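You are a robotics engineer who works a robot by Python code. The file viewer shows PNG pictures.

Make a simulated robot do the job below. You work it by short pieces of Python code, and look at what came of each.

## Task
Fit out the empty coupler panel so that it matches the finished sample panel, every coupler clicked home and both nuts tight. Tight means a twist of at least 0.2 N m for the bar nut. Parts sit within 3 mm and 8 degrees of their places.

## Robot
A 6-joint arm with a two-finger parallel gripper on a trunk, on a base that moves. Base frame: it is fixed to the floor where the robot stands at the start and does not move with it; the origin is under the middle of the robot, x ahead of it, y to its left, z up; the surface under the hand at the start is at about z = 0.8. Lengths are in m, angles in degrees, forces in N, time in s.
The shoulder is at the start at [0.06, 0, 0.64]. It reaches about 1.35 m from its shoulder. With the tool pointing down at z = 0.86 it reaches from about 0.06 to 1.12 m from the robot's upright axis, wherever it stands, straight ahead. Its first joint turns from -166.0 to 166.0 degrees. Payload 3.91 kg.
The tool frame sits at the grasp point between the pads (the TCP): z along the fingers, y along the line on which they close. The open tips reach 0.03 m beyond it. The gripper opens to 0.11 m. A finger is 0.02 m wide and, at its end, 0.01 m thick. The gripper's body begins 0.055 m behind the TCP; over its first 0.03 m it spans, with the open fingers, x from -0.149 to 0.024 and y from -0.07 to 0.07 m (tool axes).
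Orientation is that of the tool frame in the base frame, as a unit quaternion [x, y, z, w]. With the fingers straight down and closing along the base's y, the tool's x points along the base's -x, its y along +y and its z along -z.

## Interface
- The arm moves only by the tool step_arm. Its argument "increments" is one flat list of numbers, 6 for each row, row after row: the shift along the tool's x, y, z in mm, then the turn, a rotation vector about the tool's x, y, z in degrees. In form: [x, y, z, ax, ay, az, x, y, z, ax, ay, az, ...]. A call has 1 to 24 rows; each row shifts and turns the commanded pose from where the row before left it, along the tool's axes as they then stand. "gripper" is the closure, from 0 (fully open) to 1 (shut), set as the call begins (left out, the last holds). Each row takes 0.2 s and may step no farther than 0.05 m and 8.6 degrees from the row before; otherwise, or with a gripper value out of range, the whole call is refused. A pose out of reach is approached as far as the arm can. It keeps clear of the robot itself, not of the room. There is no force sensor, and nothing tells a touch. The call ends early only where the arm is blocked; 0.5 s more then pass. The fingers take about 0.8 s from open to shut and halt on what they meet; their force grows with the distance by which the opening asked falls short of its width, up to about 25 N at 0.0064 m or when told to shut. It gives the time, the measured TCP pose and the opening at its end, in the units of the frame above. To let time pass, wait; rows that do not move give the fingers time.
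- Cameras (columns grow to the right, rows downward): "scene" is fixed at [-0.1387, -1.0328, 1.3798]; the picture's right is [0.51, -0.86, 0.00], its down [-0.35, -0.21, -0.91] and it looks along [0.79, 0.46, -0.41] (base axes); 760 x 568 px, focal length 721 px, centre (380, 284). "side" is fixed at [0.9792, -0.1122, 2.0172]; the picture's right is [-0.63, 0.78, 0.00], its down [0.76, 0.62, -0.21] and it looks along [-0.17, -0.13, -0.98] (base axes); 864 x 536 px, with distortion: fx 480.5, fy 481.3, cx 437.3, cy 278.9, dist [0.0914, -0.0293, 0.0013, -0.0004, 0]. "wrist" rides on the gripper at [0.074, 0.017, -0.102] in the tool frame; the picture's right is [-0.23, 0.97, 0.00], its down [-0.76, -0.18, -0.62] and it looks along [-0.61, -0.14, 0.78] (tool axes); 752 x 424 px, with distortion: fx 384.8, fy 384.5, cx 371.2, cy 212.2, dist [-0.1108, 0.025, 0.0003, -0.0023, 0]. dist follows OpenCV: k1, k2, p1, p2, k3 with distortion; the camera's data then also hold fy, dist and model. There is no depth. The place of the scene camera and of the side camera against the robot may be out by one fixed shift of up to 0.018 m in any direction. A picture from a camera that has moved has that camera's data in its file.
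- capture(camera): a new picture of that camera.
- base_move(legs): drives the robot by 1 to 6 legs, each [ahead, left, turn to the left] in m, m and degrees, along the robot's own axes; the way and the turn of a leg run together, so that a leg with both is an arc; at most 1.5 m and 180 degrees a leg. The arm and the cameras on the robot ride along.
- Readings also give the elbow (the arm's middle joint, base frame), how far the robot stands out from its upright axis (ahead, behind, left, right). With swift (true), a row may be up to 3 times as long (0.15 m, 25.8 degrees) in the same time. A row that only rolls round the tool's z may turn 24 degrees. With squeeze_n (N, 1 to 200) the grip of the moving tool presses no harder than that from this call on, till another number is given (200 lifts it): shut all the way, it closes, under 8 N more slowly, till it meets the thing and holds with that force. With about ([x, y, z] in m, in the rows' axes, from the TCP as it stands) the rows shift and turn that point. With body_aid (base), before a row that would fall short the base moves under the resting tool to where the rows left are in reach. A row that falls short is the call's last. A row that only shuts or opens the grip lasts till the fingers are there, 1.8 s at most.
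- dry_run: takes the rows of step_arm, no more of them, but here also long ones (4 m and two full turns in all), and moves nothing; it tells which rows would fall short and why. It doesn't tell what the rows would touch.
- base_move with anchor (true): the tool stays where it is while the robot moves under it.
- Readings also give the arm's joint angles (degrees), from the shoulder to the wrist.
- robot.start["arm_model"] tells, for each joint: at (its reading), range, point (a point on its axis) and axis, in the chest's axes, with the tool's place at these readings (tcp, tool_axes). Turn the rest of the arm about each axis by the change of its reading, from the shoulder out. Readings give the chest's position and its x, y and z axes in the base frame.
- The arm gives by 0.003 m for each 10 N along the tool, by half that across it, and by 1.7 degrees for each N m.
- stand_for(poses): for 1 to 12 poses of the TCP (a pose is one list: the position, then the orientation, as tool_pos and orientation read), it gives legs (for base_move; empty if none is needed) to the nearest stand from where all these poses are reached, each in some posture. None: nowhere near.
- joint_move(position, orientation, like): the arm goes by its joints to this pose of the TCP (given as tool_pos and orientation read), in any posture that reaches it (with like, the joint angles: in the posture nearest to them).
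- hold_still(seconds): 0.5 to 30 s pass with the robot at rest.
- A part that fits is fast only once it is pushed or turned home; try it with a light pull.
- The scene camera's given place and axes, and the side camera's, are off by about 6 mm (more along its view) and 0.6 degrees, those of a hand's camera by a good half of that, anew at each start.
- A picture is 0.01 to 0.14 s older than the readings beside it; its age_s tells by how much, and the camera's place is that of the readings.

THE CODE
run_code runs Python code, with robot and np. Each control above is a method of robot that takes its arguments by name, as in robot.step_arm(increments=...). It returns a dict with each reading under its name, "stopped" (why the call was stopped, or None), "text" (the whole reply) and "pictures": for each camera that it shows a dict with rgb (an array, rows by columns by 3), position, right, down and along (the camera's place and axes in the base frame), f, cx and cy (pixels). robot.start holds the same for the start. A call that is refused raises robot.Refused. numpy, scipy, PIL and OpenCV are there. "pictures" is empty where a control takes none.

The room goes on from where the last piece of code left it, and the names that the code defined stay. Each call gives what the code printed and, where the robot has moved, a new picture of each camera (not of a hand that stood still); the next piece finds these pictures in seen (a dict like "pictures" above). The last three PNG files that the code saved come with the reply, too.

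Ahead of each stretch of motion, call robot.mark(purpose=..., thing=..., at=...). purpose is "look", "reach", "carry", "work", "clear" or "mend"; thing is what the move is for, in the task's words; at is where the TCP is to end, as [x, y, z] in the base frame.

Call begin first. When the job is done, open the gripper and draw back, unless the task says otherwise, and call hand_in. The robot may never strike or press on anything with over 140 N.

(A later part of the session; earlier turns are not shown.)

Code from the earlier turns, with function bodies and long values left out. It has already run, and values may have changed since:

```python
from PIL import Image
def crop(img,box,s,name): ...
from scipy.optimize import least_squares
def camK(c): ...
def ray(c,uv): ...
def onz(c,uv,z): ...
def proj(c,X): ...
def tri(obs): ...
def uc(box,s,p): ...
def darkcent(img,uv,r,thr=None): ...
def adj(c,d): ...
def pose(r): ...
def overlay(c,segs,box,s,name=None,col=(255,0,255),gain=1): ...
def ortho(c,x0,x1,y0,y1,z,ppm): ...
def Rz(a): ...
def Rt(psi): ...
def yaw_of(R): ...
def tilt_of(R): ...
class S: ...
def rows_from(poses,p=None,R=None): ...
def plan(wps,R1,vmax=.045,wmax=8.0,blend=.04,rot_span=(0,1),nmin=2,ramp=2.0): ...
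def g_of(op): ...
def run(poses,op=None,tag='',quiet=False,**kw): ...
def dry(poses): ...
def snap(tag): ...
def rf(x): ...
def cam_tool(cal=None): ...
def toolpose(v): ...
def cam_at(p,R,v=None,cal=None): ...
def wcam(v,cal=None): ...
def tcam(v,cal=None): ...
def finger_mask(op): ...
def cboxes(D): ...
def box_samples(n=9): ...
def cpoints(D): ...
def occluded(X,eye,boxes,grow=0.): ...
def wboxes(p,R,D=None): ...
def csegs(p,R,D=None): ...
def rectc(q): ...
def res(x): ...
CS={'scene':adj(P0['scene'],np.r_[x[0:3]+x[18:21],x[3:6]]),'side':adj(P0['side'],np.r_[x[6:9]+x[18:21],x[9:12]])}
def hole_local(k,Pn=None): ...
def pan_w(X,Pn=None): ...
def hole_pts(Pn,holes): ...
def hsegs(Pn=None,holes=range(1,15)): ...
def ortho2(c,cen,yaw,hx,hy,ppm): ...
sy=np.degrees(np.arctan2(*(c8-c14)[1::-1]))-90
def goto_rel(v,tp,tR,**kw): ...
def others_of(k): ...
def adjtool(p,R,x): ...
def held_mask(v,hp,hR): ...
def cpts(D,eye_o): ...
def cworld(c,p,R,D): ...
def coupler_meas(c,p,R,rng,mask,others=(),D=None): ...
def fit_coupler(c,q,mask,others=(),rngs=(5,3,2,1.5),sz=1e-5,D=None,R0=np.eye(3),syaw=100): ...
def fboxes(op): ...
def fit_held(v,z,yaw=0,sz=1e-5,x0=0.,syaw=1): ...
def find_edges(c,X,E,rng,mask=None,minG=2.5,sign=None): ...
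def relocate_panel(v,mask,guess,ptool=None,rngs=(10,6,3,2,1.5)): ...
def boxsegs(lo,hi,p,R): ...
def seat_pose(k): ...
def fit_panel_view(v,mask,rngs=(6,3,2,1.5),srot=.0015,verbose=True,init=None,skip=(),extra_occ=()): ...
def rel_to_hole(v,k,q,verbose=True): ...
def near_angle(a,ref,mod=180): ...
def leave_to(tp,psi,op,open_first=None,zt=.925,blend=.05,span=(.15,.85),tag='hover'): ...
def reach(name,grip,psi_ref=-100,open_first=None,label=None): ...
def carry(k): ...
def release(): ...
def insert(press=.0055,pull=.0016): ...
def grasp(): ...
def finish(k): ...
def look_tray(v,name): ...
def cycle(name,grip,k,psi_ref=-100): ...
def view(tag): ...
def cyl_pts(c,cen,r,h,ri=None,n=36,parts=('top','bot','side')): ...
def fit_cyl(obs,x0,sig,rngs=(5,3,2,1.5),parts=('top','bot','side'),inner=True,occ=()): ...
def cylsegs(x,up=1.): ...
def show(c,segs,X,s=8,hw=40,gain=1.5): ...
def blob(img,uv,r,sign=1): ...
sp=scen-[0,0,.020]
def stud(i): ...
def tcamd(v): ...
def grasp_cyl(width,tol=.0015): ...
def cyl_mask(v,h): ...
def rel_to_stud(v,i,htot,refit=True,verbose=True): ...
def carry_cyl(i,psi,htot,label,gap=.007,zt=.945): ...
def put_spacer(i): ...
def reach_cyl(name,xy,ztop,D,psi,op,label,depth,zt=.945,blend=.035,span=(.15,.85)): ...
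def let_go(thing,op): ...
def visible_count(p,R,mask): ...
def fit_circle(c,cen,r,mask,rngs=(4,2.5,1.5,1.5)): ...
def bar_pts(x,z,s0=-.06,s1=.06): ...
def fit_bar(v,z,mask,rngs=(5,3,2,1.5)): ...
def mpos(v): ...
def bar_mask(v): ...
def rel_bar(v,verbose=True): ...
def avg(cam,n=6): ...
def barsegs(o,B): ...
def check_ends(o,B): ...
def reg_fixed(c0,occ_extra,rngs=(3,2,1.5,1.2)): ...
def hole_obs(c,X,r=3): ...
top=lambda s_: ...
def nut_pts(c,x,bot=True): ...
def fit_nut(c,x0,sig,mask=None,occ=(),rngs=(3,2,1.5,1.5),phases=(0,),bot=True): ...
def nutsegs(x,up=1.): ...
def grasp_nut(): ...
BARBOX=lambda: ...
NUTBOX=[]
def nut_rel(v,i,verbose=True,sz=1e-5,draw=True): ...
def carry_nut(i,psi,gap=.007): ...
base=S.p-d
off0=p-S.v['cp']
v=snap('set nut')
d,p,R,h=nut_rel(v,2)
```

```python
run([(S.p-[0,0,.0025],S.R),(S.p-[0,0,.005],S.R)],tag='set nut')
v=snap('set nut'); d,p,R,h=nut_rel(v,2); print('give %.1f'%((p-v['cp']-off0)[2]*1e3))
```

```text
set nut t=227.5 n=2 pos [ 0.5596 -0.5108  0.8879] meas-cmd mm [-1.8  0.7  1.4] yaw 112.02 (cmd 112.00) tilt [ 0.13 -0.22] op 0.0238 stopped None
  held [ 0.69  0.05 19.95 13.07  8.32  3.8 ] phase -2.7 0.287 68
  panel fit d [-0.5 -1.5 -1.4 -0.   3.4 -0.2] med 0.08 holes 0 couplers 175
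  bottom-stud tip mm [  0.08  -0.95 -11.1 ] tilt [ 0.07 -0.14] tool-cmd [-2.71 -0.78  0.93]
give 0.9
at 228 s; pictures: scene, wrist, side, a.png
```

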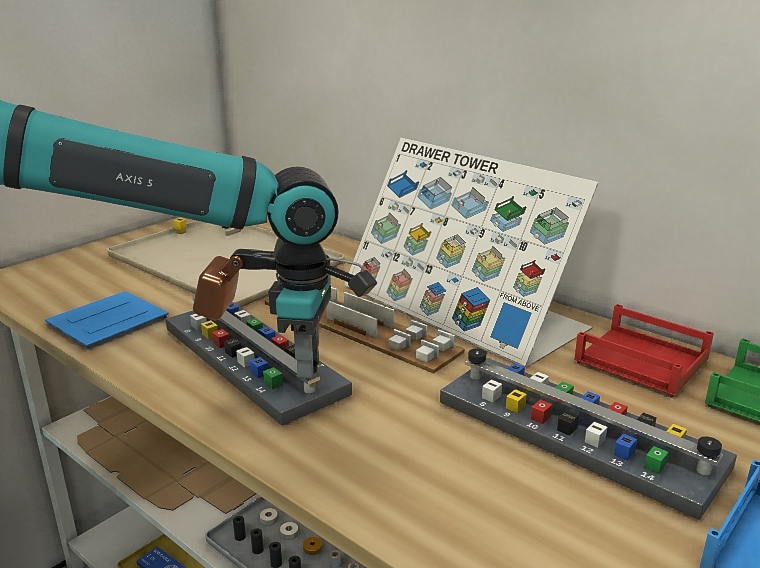

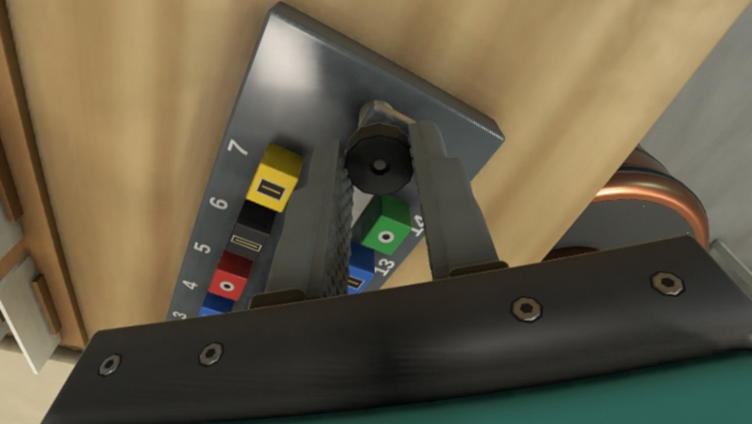

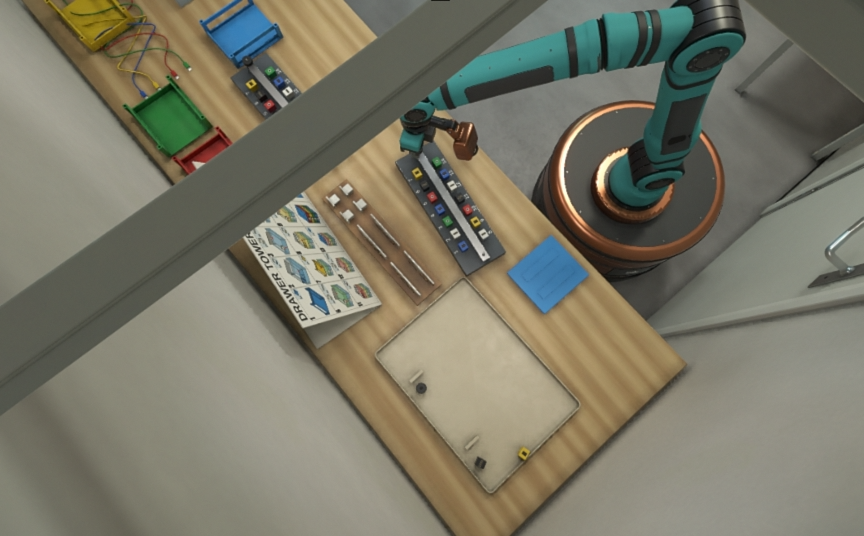

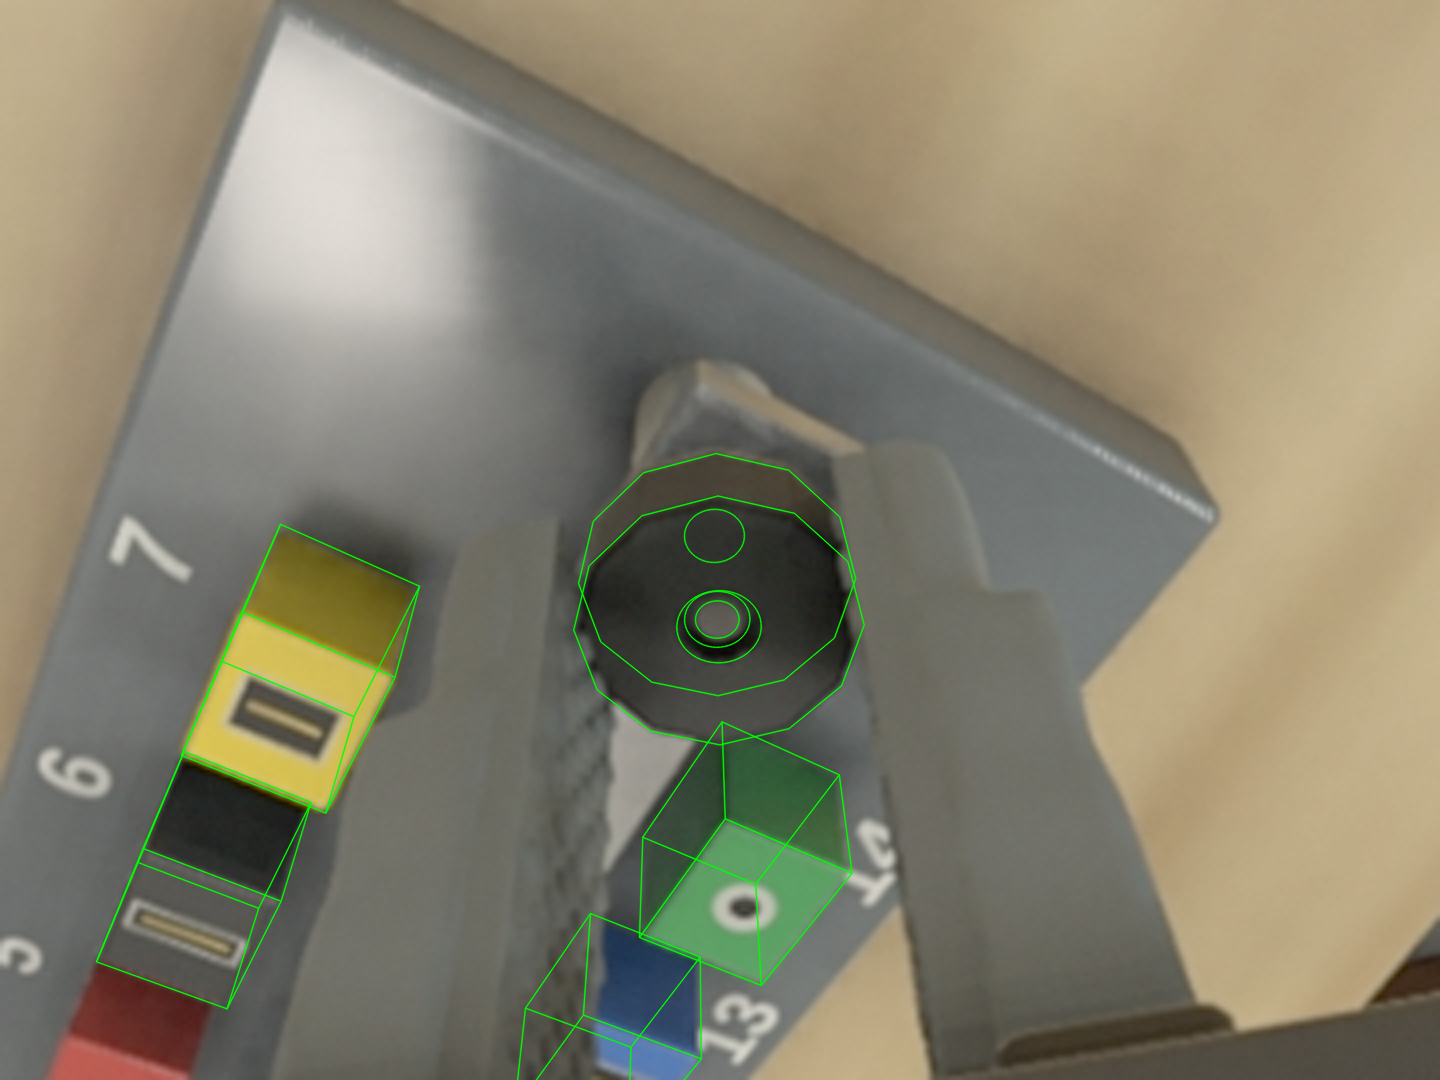

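```python
S.bore=False
run([(S.p-[0,0,.002],S.R),(S.p-[0,0,.004],S.R)],tag='set nut')
v=snap('set nut'); d,p,R,h=nut_rel(v,2); print('give %.1f'%((p-v['cp']-off0)[2]*1e3))
```

```text
set nut t=228.1 n=2 pos [ 0.5596 -0.5106  0.8879] meas-cmd mm [-1.8  0.9  5.4] yaw 111.92 (cmd 112.00) tilt [ 0.13 -0.22] op 0.0237 stopped None
  held [ 0.85  0.12 19.95 13.07  8.36  3.54] phase -3.9 0.26 54
  panel fit d [-0.5 -1.5 -1.3  0.   3.4 -0.1] med 0.09 holes 0 couplers 176
  bottom-stud tip mm [  0.08  -0.95 -11.13] tilt [ 0.09 -0.17] tool-cmd [-2.73 -0.61  4.9 ]
give 4.9
at 228 s; pictures: scene, wrist, side, a.png
```

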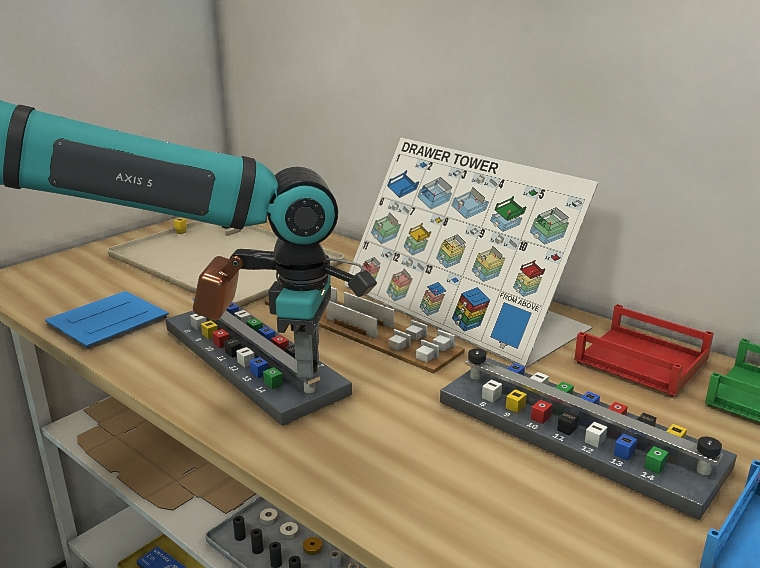

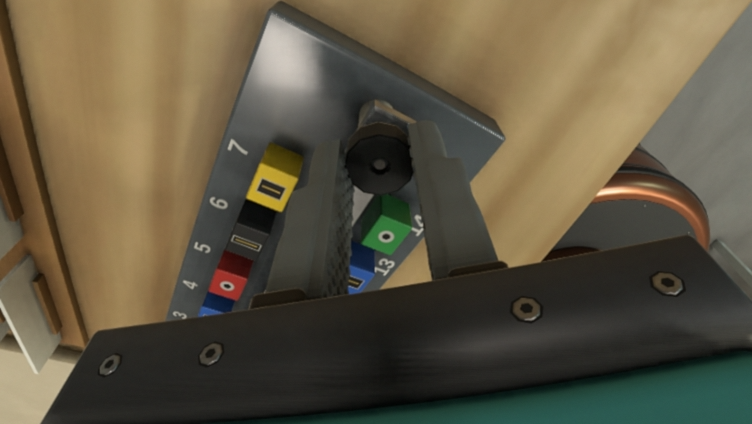

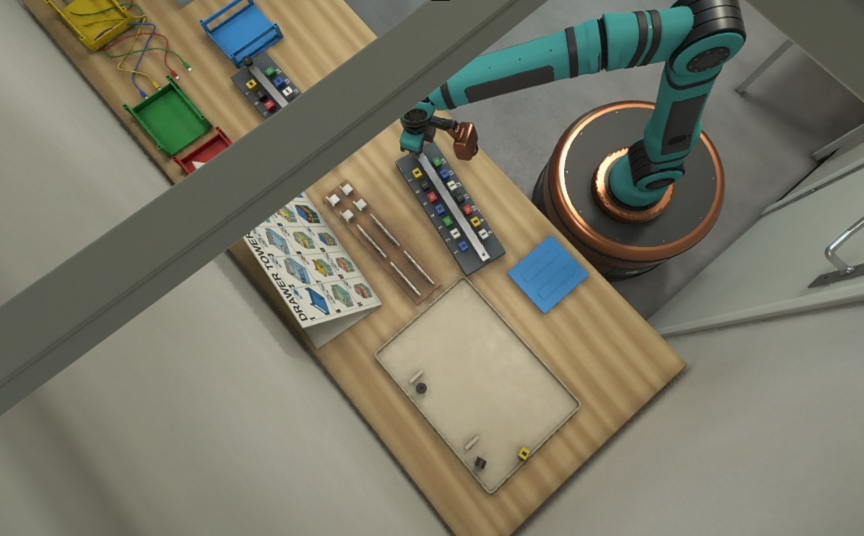

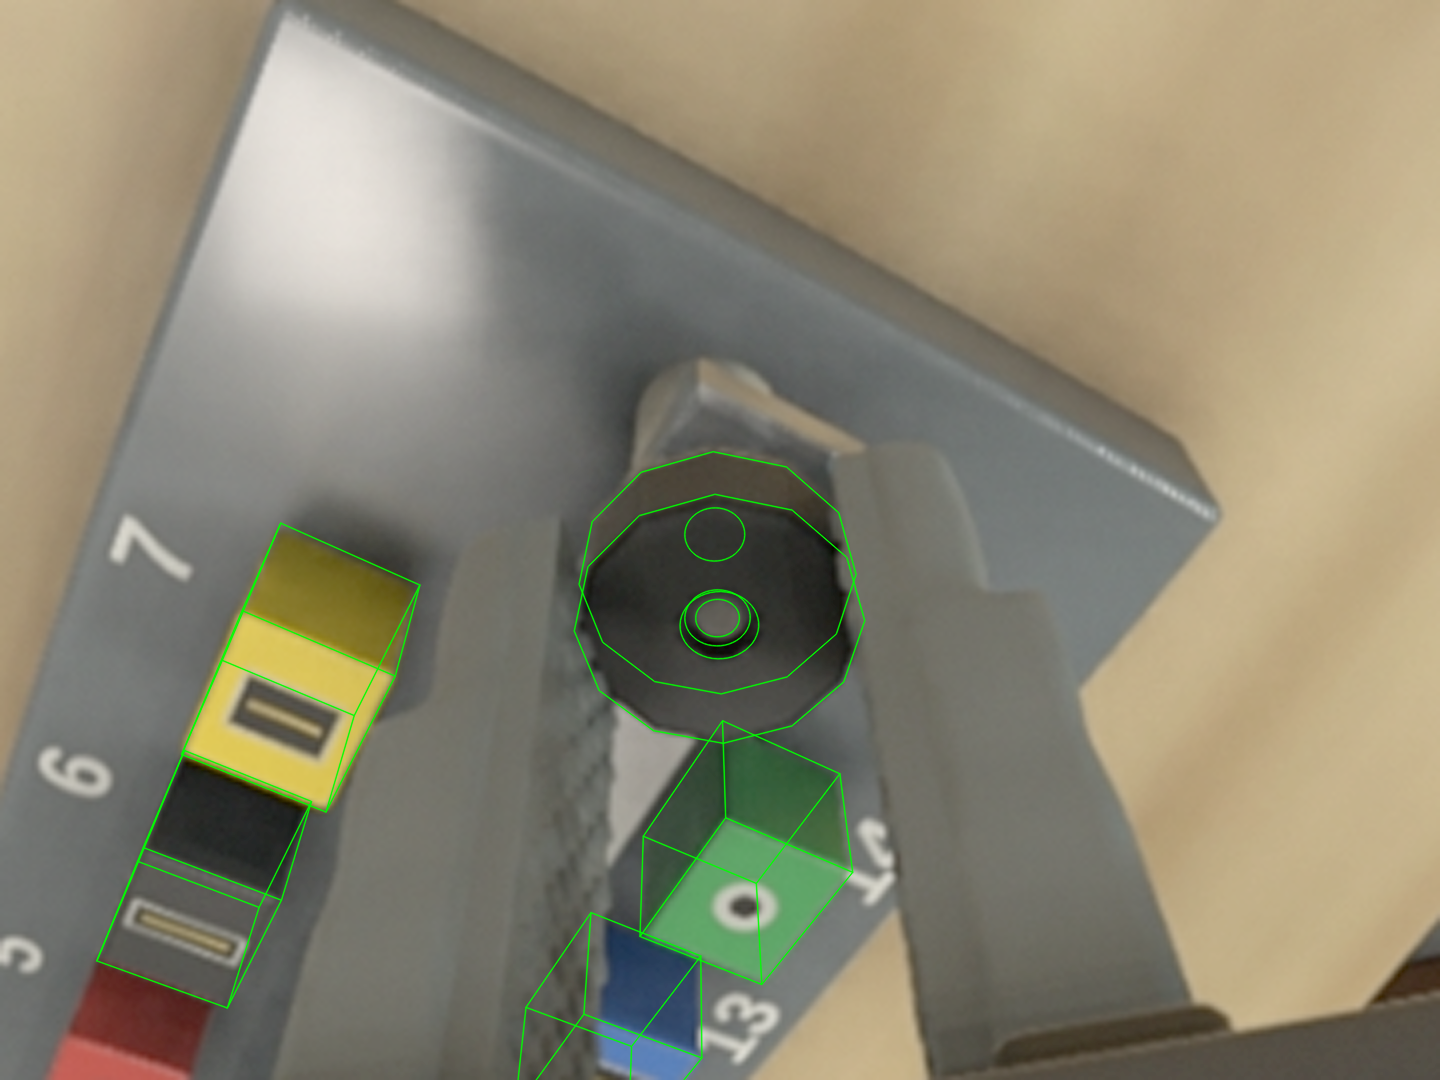

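```python
def roll(deg,about=(0,0,0),dz=0.,op=None,tag='roll',step=23.5,lead=None,**kw):
    "turn about the tool's z (clockwise from above for deg>0); dz (up) goes in a row of its own first"
    n=max(1,int(np.ceil(abs(deg)/step))); w=np.ones(n)
    if n>3:
        n+=1; w=np.ones(n); w[0]=w[-1]=.5
    rows=[]
    if op is not None: rows.append(np.zeros(6))
    sh=np.zeros(3) if lead is None else np.array(lead,float); sh=sh+[0,0,dz]
    if np.linalg.norm(sh)>0: rows.append(np.r_[S.R.T@sh*1000,0,0,0])
    rows+=[np.r_[0,0,0,0,0,deg*a/w.sum()] for a in w]
    ab=np.array(about,float); a=dict(increments=[float(x) for x in np.ravel(rows)],**kw)
    if np.linalg.norm(ab)>0: a['about']=[float(x) for x in ab]
    if op is not None: a['gripper']=g_of(op)
    r=robot.step_arm(**a)
    piv=S.p+sh+S.R@ab; S.R=S.R@Rz(deg); S.p=piv-S.R@ab; S.last=r; p,R=pose(r)
    lag=(yaw_of(R)-yaw_of(S.R)+180)%360-180
    print('%s t=%.1f meas-cmd'%(tag,r['t']),np.round((p-S.p)*1e3,1),'yaw lag %.2f j6 %.1f op %.4f stopped %s'%(lag,r['joint angles'][6],r['opening'],r['stopped']))
    if r['stopped']: print(r['text']); raise RuntimeError('stopped')
    return r
S.hn[:2]=[.0007,0]
r=roll(320,about=(.0006,0,0),dz=.002,tag='stroke 1')
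v=snap('stroke'); d,p,R,h=nut_rel(v,2); print('give %.1f'%((p-v['cp']-off0)[2]*1e3))
```

```text
stroke 1 t=231.8 meas-cmd [-1.1  1.5  3.5] yaw lag 0.23 j6 162.2 op 0.0229 stopped None
  held [ 0.13  0.04 19.95 12.72 10.56  3.54] phase -5.6 0.285 53
  panel fit d [ 0.5 -2.4 -0.6 -2.9  0.8 -0.9] med 0.07 holes 0 couplers 513
  bottom-stud tip mm [ -0.35  -0.15 -12.5 ] tilt [-0.26 -0.04] tool-cmd [-2.66 -0.07  1.54]
give 1.5
at 232 s; pictures: scene, wrist, side, a.png
```

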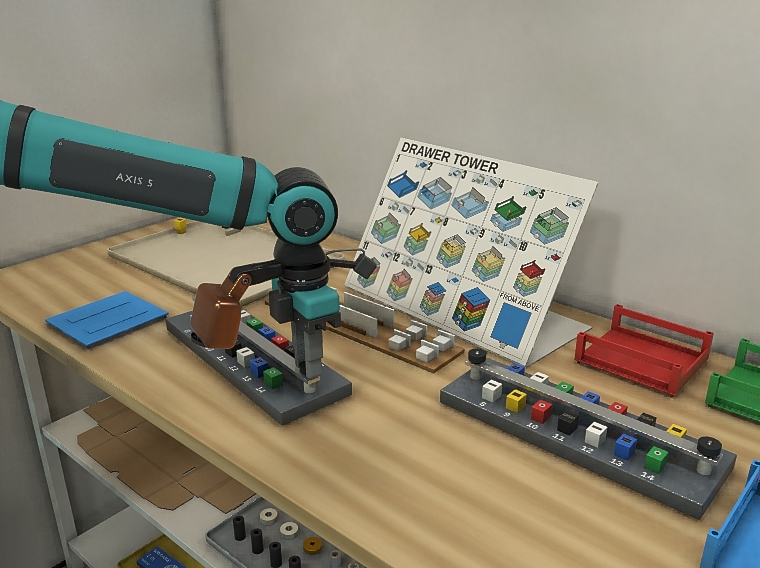

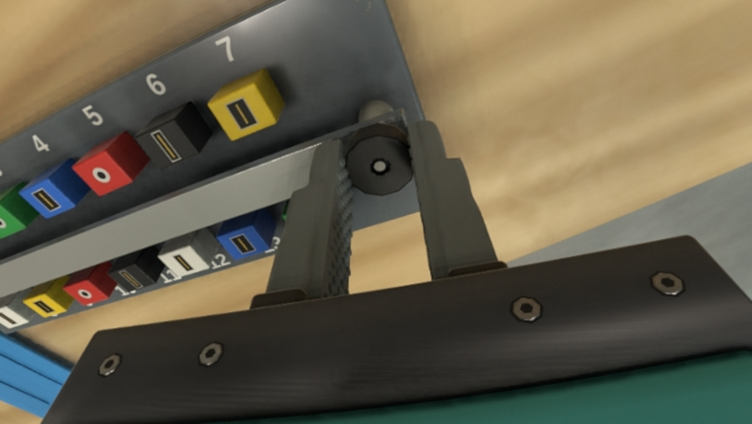

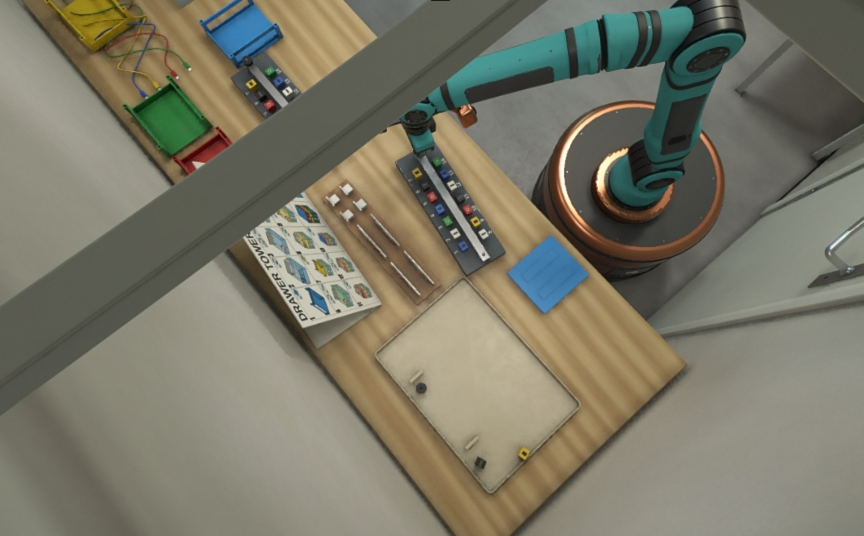

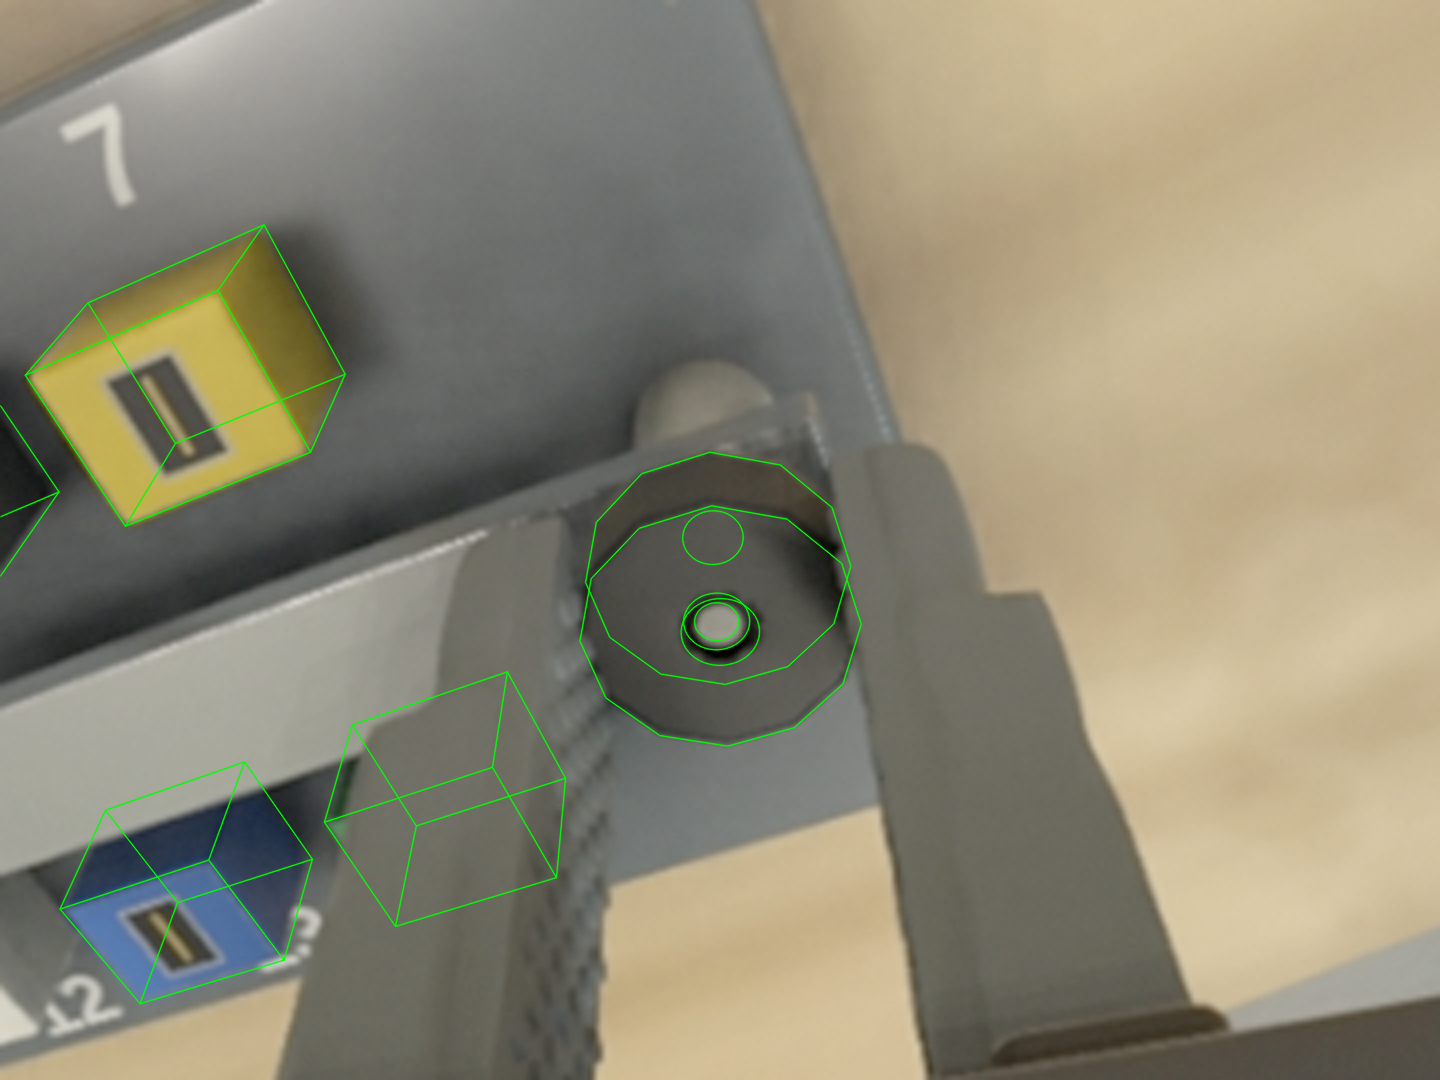

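```python
def nut_on_stud(v,i,z0,verbose=True):
    "nut's pose on the stud, seen with the panel as reference; returns height of its underside against the tip"
    hm=np.array([0,0,.02,.0135,.016,.003]); p,R,_=fit_panel_view(v,cyl_mask(v,hm),verbose=False,extra_occ=BARBOX()+NUTBOX); c=cam_at(p,R,v)
    occ=[(p+R@a,b,R) for a,b,_ in fboxes(v['op'])]
    x,e,n=fit_nut(c,np.r_[stud(i)+[0,0,.014+z0],.013,.0092,.0035,0],[.00001,.00001,.003,.0002,.0003,.0002,30],None,occ,phases=(0,10,20))
    h=R.T@(x[:3]-p); ph=(-(x[6]-yaw_of(R))+15)%30-15
    if verbose: print('  nut underside %.2f mm, phase world %.1f tool %.1f'%((x[2]-.014-stud(i)[2])*1e3,x[6]%30,ph),'in tool',np.round(h*1e3,2),e,n,'tool-cmd',np.round((p-v['cp'])*1e3,2),'panel yaw err %.2f'%((yaw_of(R)-yaw_of(v['cR'])+180)%360-180),S.fitq)
    Image.fromarray(overlay(c,nutsegs(x)+cylsegs(np.r_[stud(i),.003,.0001,.002]),(310,90,450,210),7,col=(0,255,0),gain=1.6)).save('a.png')
    return x[2]-.014-stud(i)[2],h,ph,x[6]%30
r=roll(-330,about=(.0006,0,0),dz=.0006,op=.033,tag='wind back')
v=snap('open'); zn,h,ph,pw=nut_on_stud(v,2,-.0125)
```

```text
wind back t=236.2 meas-cmd [-2.5  0.  -0.7] yaw lag 0.26 j6 -168.2 op 0.0334 stopped None
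  nut underside -13.62 mm, phase world 7.6 tool -5.4 in tool [-0.34 -0.56 19.98] 0.279 72 tool-cmd [-3.13 -1.11 -0.17] panel yaw err 0.17 (0.08940998734027968, 0, 261)
at 236 s; pictures: scene, wrist, side, a.png
```

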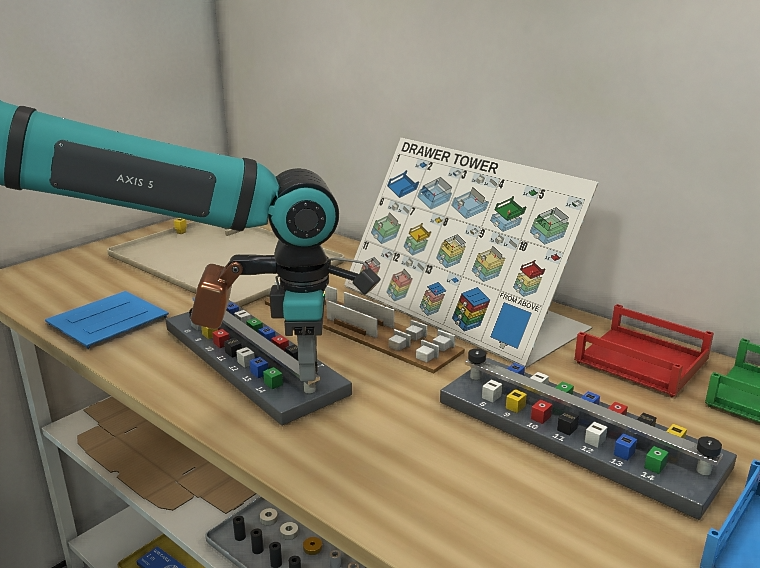

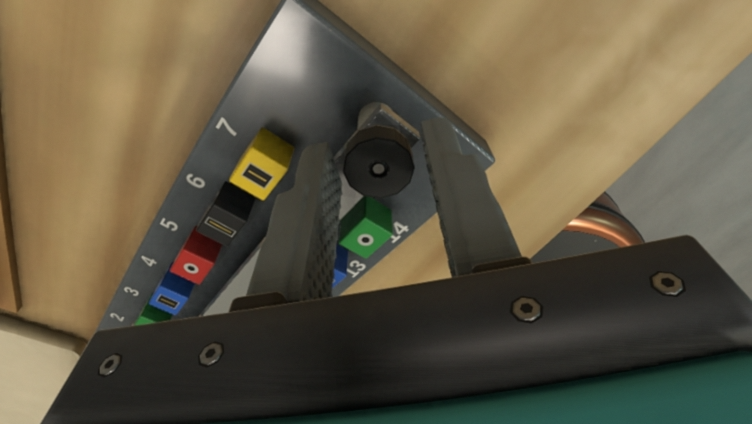

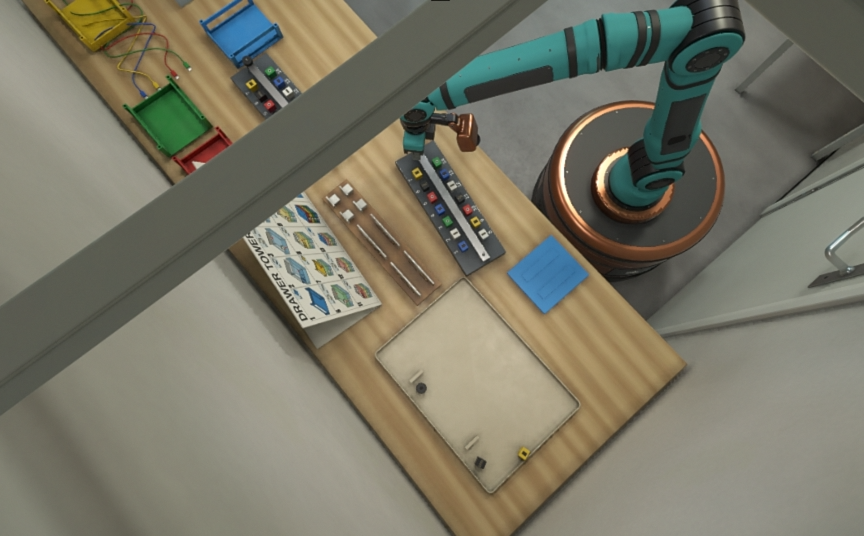

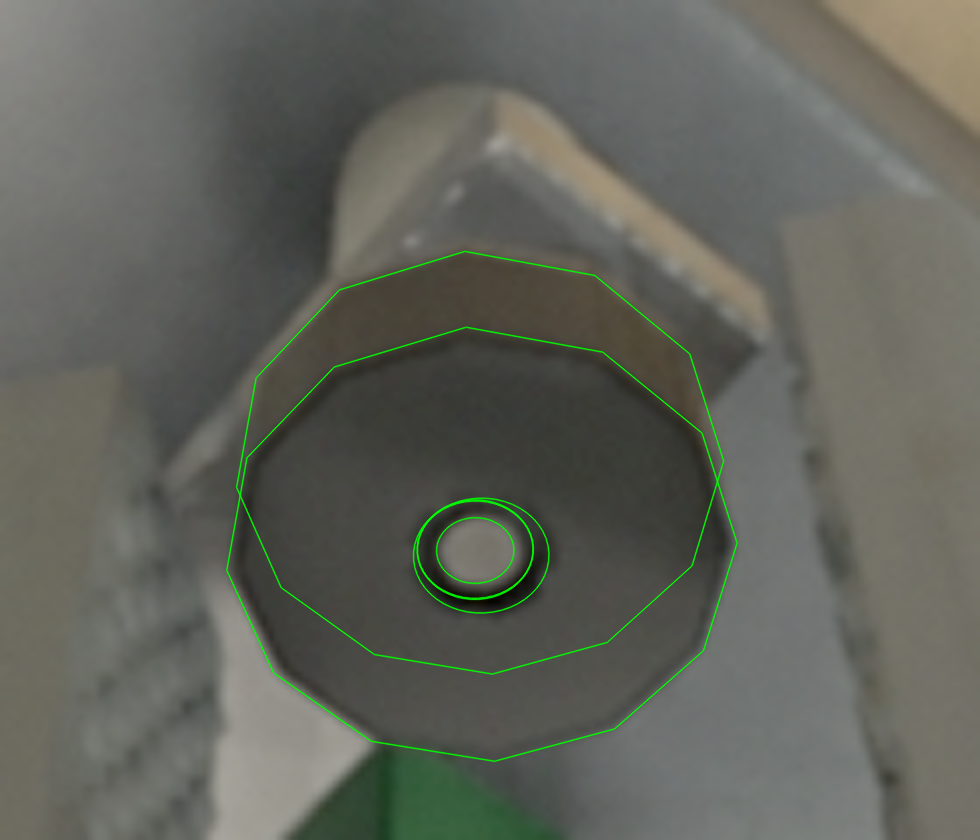

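```python
def regrip_and_turn(h,deg,sq,adv=.0012,tag='stroke'):
    # centre on the nut while the fingers shut, then turn
    lead=S.R@np.r_[h[0],h[1],h[2]-.0203]
    run([(S.p+lead,S.R),(S.p+lead,S.R)],op=.028,tag='centre',quiet=True) if False else None
    r=robot.step_arm(increments=[float(x) for x in np.r_[S.R.T@lead*1e3,0,0,0,np.zeros(6)]],gripper=1.0,squeeze_n=sq); S.p=S.p+lead; S.last=r
    print('closed t=%.1f'%r['t'],r['opening'])
    if r['opening']>.0265:
        r=robot.step_arm(increments=[0.]*6,gripper=1.0); S.last=r; print('closed t=%.1f'%r['t'],r['opening'])
    assert r['opening']<.0265
    return roll(deg,tag=tag)
regrip_and_turn(h,330,9,tag='stroke 2')
v=snap('stroke'); zn,h,ph,pw=nut_on_stud(v,2,-.0148)
```

```text
closed t=237.5 0.0253
stroke 2 t=241.3 meas-cmd [-0.8  0.7  0.7] yaw lag -0.38 j6 162.9 op 0.0251 stopped None
  nut underside -12.68 mm, phase world 13.7 tool -12.0 in tool [-0.29  0.2  18.88] 0.325 64 tool-cmd [-2.32 -1.27 -0.64] panel yaw err -0.35 (0.07058109608155078, 0, 513)
at 241 s; pictures: scene, wrist, side, a.png
```

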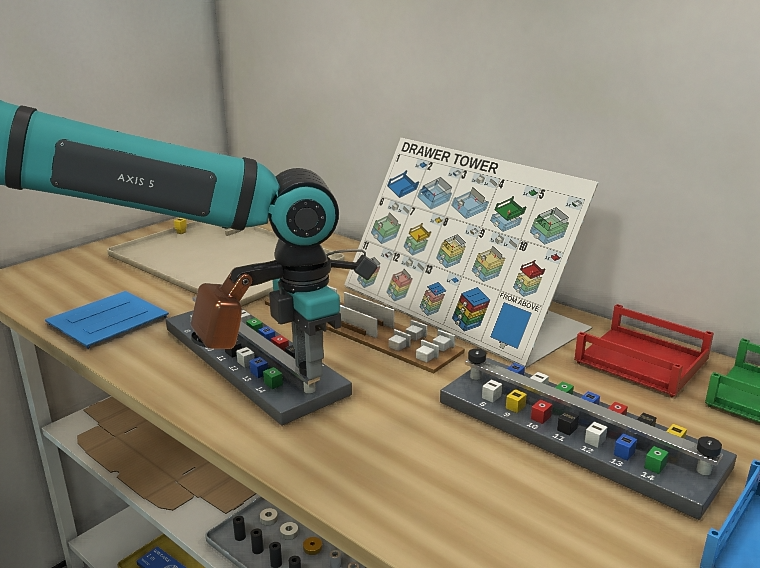

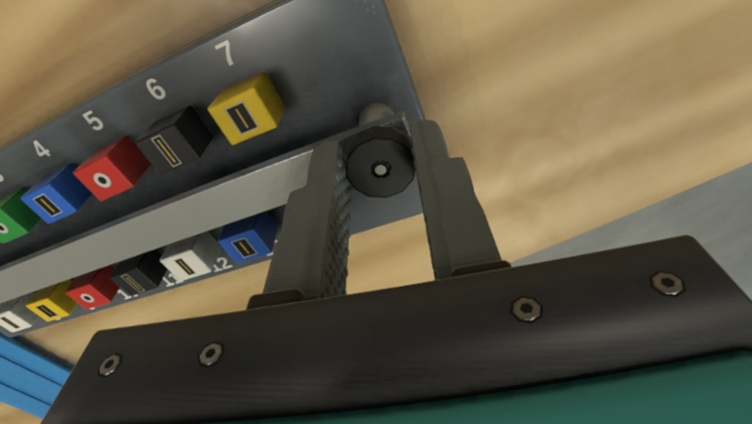

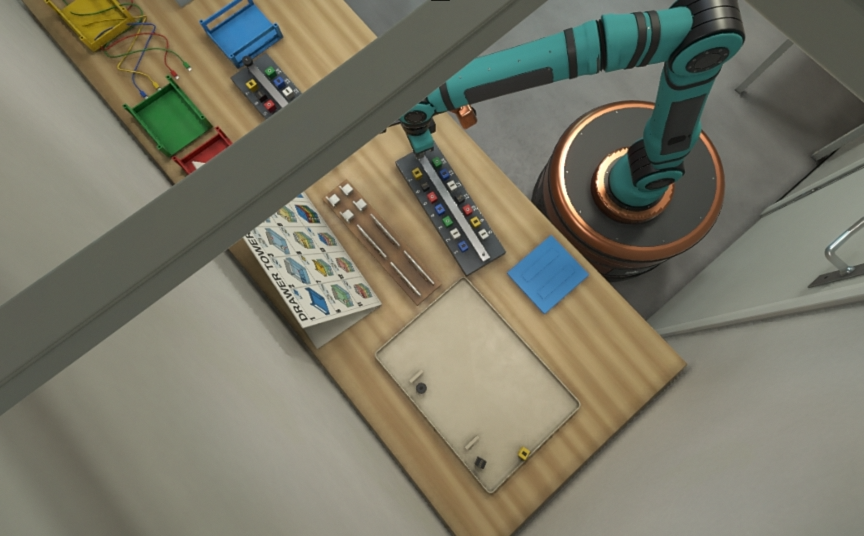

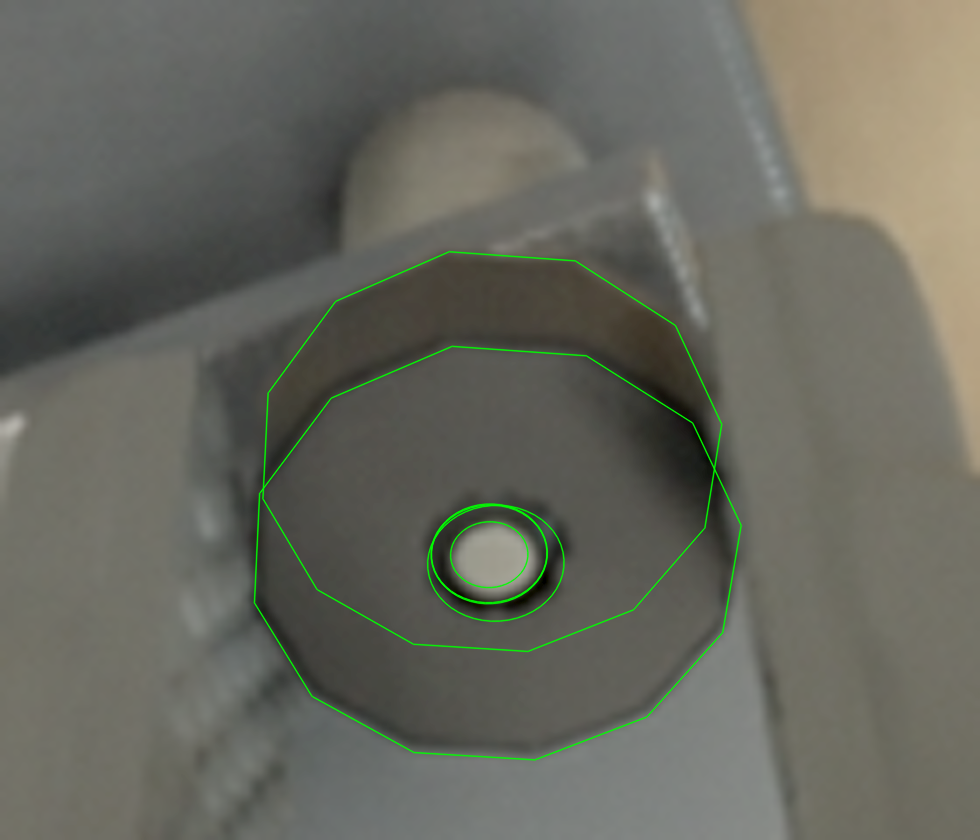

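```python
def proud(v,z=.0197,draw=False):
    "how far the stud's tip stands above the nut's top face (mm), by parallax in one wrist picture"
    c=tcamd(v); img=v['c']['rgb']; best=None
    x,e,n=fit_nut(c,[0,0,z,.013,.0092,.0035,0],[.002,.002,1e-6,.0003,.0003,.0002,30],None,fboxes(v['op']),phases=(0,10,20),bot=False,rngs=(3,2,1.5,1.5))
    f=fit_circle(c,np.r_[x[:2],z],.0021,None,rngs=(2.5,1.5,1.2,1.2))
    uv=proj(c,np.r_[f[0][:2],z]); ub=blob(img,uv,8)
    zz=least_squares(lambda a:proj(c,np.r_[x[:2],z-a[0]])-ub,[0.],x_scale=.001).x[0]
    im=overlay(c,nutsegs(x,-1.)[:1]+cylsegs(np.r_[f[0][:2],z,f[0][2],0,f[0][2]],-1.)[:1],(335,130,425,210),5,col=(0,255,0),gain=1.8)
    return zz*1e3,x,f[0],im
ims=[]
for v in S.views[-5:]:
    zz,x,f,im=proud(v); print(v['tag'],'proud %.2f'%zz,np.round(x[:6]*1e3,2),'phase %.1f'%((x[6]+15)%30-15),np.round(f*1e3,2)); ims.append(im)
Image.fromarray(np.vstack([np.hstack(ims[:3]),np.hstack(ims[3:]+[ims[0]*0])])).save('a.png')
cc=dict(CS['scene'],rgb=avg('scene'))
Image.fromarray(np.hstack([show(cc,[],stud(2)-[0,0,.012],s=12,hw=26,gain=1.6),show(cc,[],sp+Rz(sy)@[0,.16,.028],s=12,hw=26,gain=1.6)])).save('b.png')
```

```text
set nut proud -1.18 [ 0.83  0.06 19.7  13.07  9.2   3.5 ] phase -2.9 [1.55 0.24 1.88]
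set nut proud -1.19 [ 1.    0.13 19.7  13.17  9.2   3.5 ] phase -3.2 [1.75 0.27 1.9 ]
stroke proud -1.24 [ 0.29  0.09 19.7  12.7   9.2   3.5 ] phase -5.7 [1.05 0.18 1.88]
open proud -0.51 [-0.16 -0.5  19.7  13.19  9.2   3.5 ] phase -5.4 [ 0.12 -0.5   1.9 ]
stroke proud -0.46 [-0.81  0.14 19.7  12.75  9.2   3.5 ] phase -12.3 [-0.54  0.11  1.9 ]
at 241 s; pictures: a.png, b.png
```

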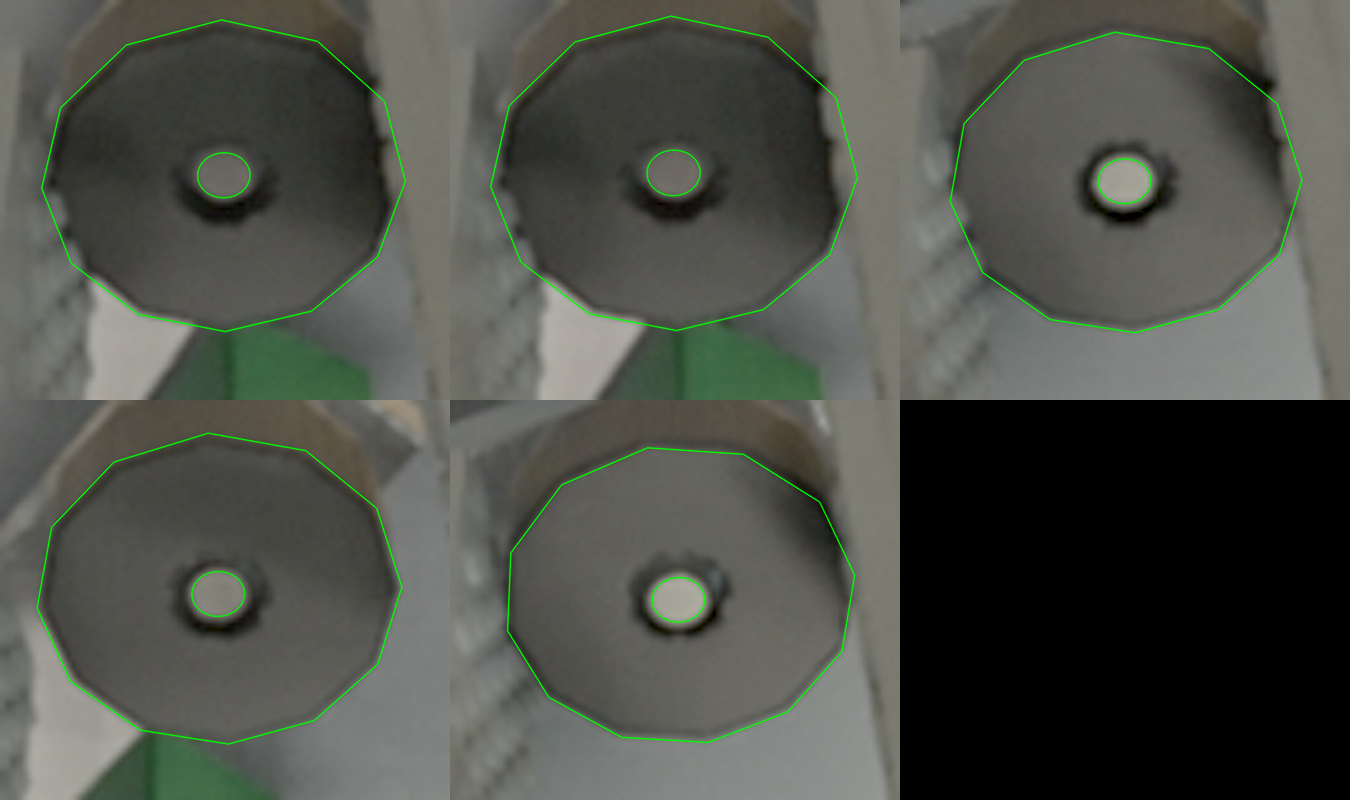

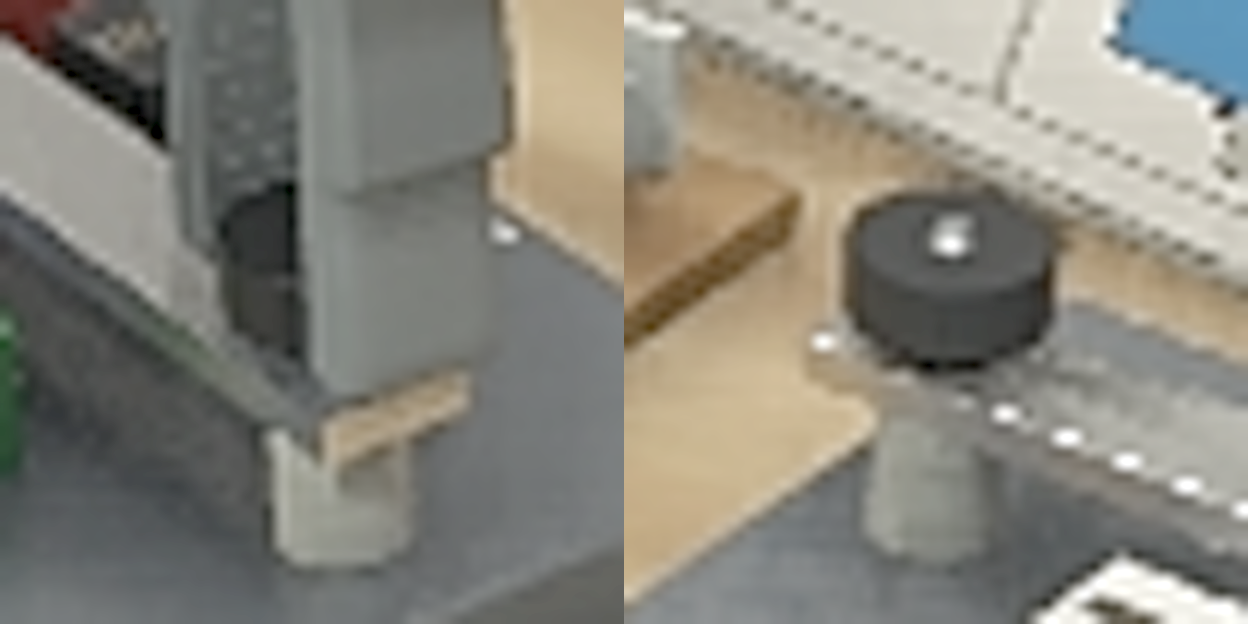

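```python
def tool_z_for(v,i,pr):
    "nut's top in the tool frame, from the panel fit and how proud the stud is"
    hm=np.array([0,0,.02,.0135,.016,.003]); p,R,_=fit_panel_view(v,cyl_mask(v,hm),verbose=False,extra_occ=BARBOX()+NUTBOX)
    ye=(yaw_of(R)-yaw_of(v['cR'])+180)%360-180
    return R.T@(stud(i)-[0,0,pr]-p),ye,p-v['cp']
def look_nut(i,pr,tag):
    v=snap(tag); h,ye,tc=tool_z_for(v,i,pr); zz,x,f,im=proud(v,h[2]); Image.fromarray(im).save(tag[0]+'.png')
    print('  %s: proud %.2f phase %.1f nut xy'%(tag,zz,(x[6]+15)%30-15),np.round(x[:2]*1e3,2),'by panel',np.round(h*1e3,2),'tool yaw vs cmd by panel %.2f'%ye,'tool-cmd',np.round(tc*1e3,2))
    return h,zz,x
def stroke(i,pr,back=330,deg=330,sq=9,n=0):
    roll(-back,op=.033,tag='wind back')
    h,zz,x=look_nut(i,pr,'open')
    h=np.r_[(h[:2]+x[:2])/2,h[2]+.0004]
    assert np.linalg.norm(h[:2])<.003 and abs(h[2]-.0203)<.003
    regrip_and_turn(h,deg,sq,tag='stroke %d'%n)
    return look_nut(i,pr+.0009*deg/330,'turned')
stroke(2,0.0,n=3)
```

```text
wind back t=245.4 meas-cmd [-1.5  1.   1.2] yaw lag 0.36 j6 -168.1 op 0.0329 stopped None
  open: proud 0.42 phase -12.2 nut xy [0.12 1.11] by panel [-0.02  0.79 20.71] tool yaw vs cmd by panel 0.25 tool-cmd [-2.14 -0.68 -0.12]
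closed t=246.4 0.0253
stroke 3 t=250.2 meas-cmd [-1.6  0.3  0.1] yaw lag -0.24 j6 162.5 op 0.0253 stopped None
  turned: proud 0.43 phase -12.1 nut xy [-0.15  0.07] by panel [ 0.46 -0.21 20.07] tool yaw vs cmd by panel -0.13 tool-cmd [-2.4  -0.41 -0.86]
at 250 s; pictures: scene, wrist, side, o.png, t.png
```

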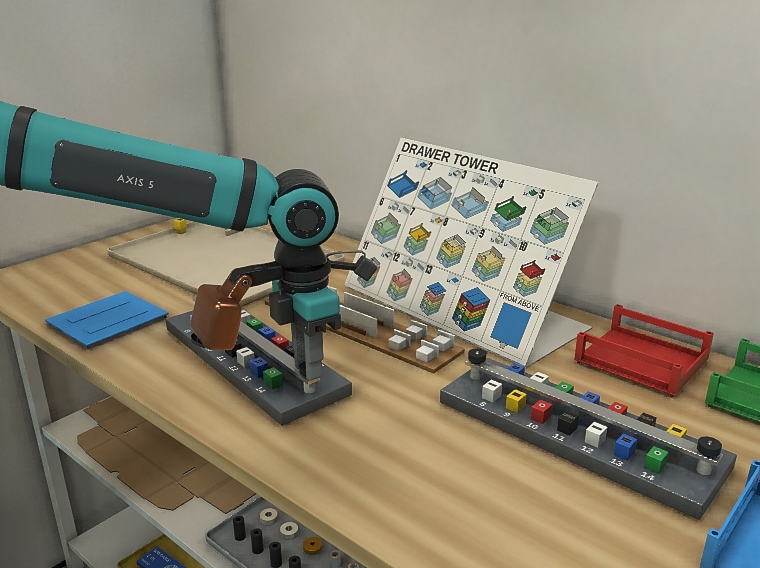

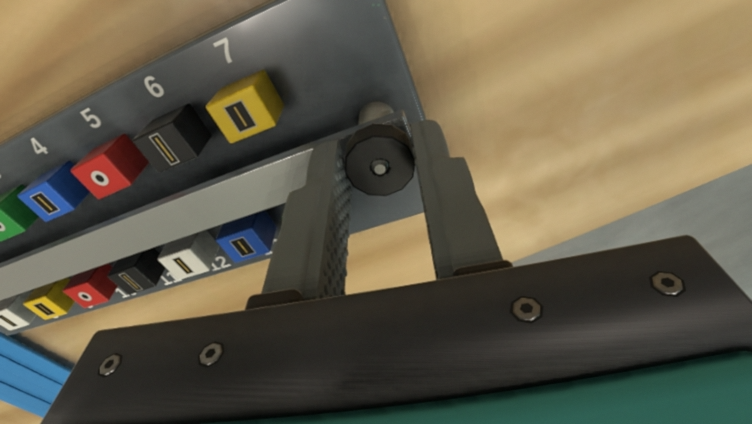

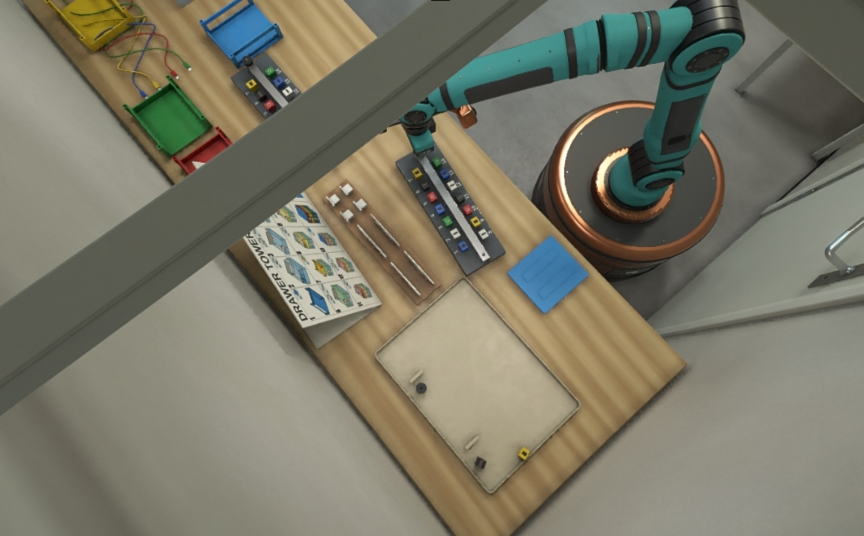

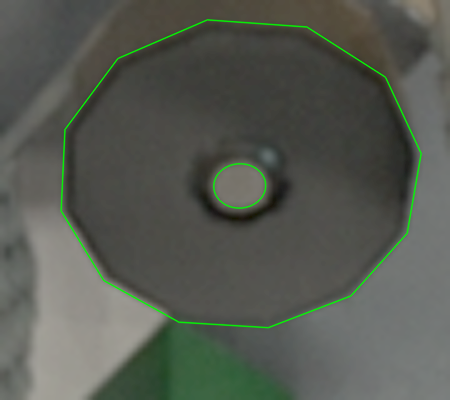

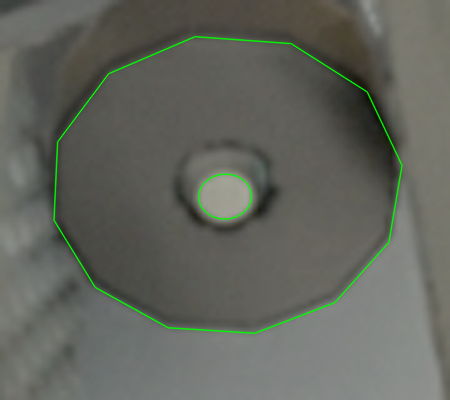

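```python
h,zz,x=stroke(2,.0009,n=4)
```

```text
wind back t=254.5 meas-cmd [0.  1.4 0.9] yaw lag 0.10 j6 -167.8 op 0.0334 stopped None
  open: proud 0.37 phase -12.8 nut xy [0.22 0.08] by panel [ 0.09 -0.2  21.04] tool yaw vs cmd by panel 0.03 tool-cmd [-2.16 -0.52  0.11]
closed t=255.8 0.0244
stroke 4 t=259.6 meas-cmd [-0.8  1.9 -0.3] yaw lag -0.02 j6 162.3 op 0.0240 stopped None
  turned: proud 1.29 phase -9.9 nut xy [-0.61  0.01] by panel [-0.02 -0.26 20.06] tool yaw vs cmd by panel -0.10 tool-cmd [-2.24 -0.59 -0.63]
at 260 s; pictures: scene, wrist, side, o.png, t.png
```

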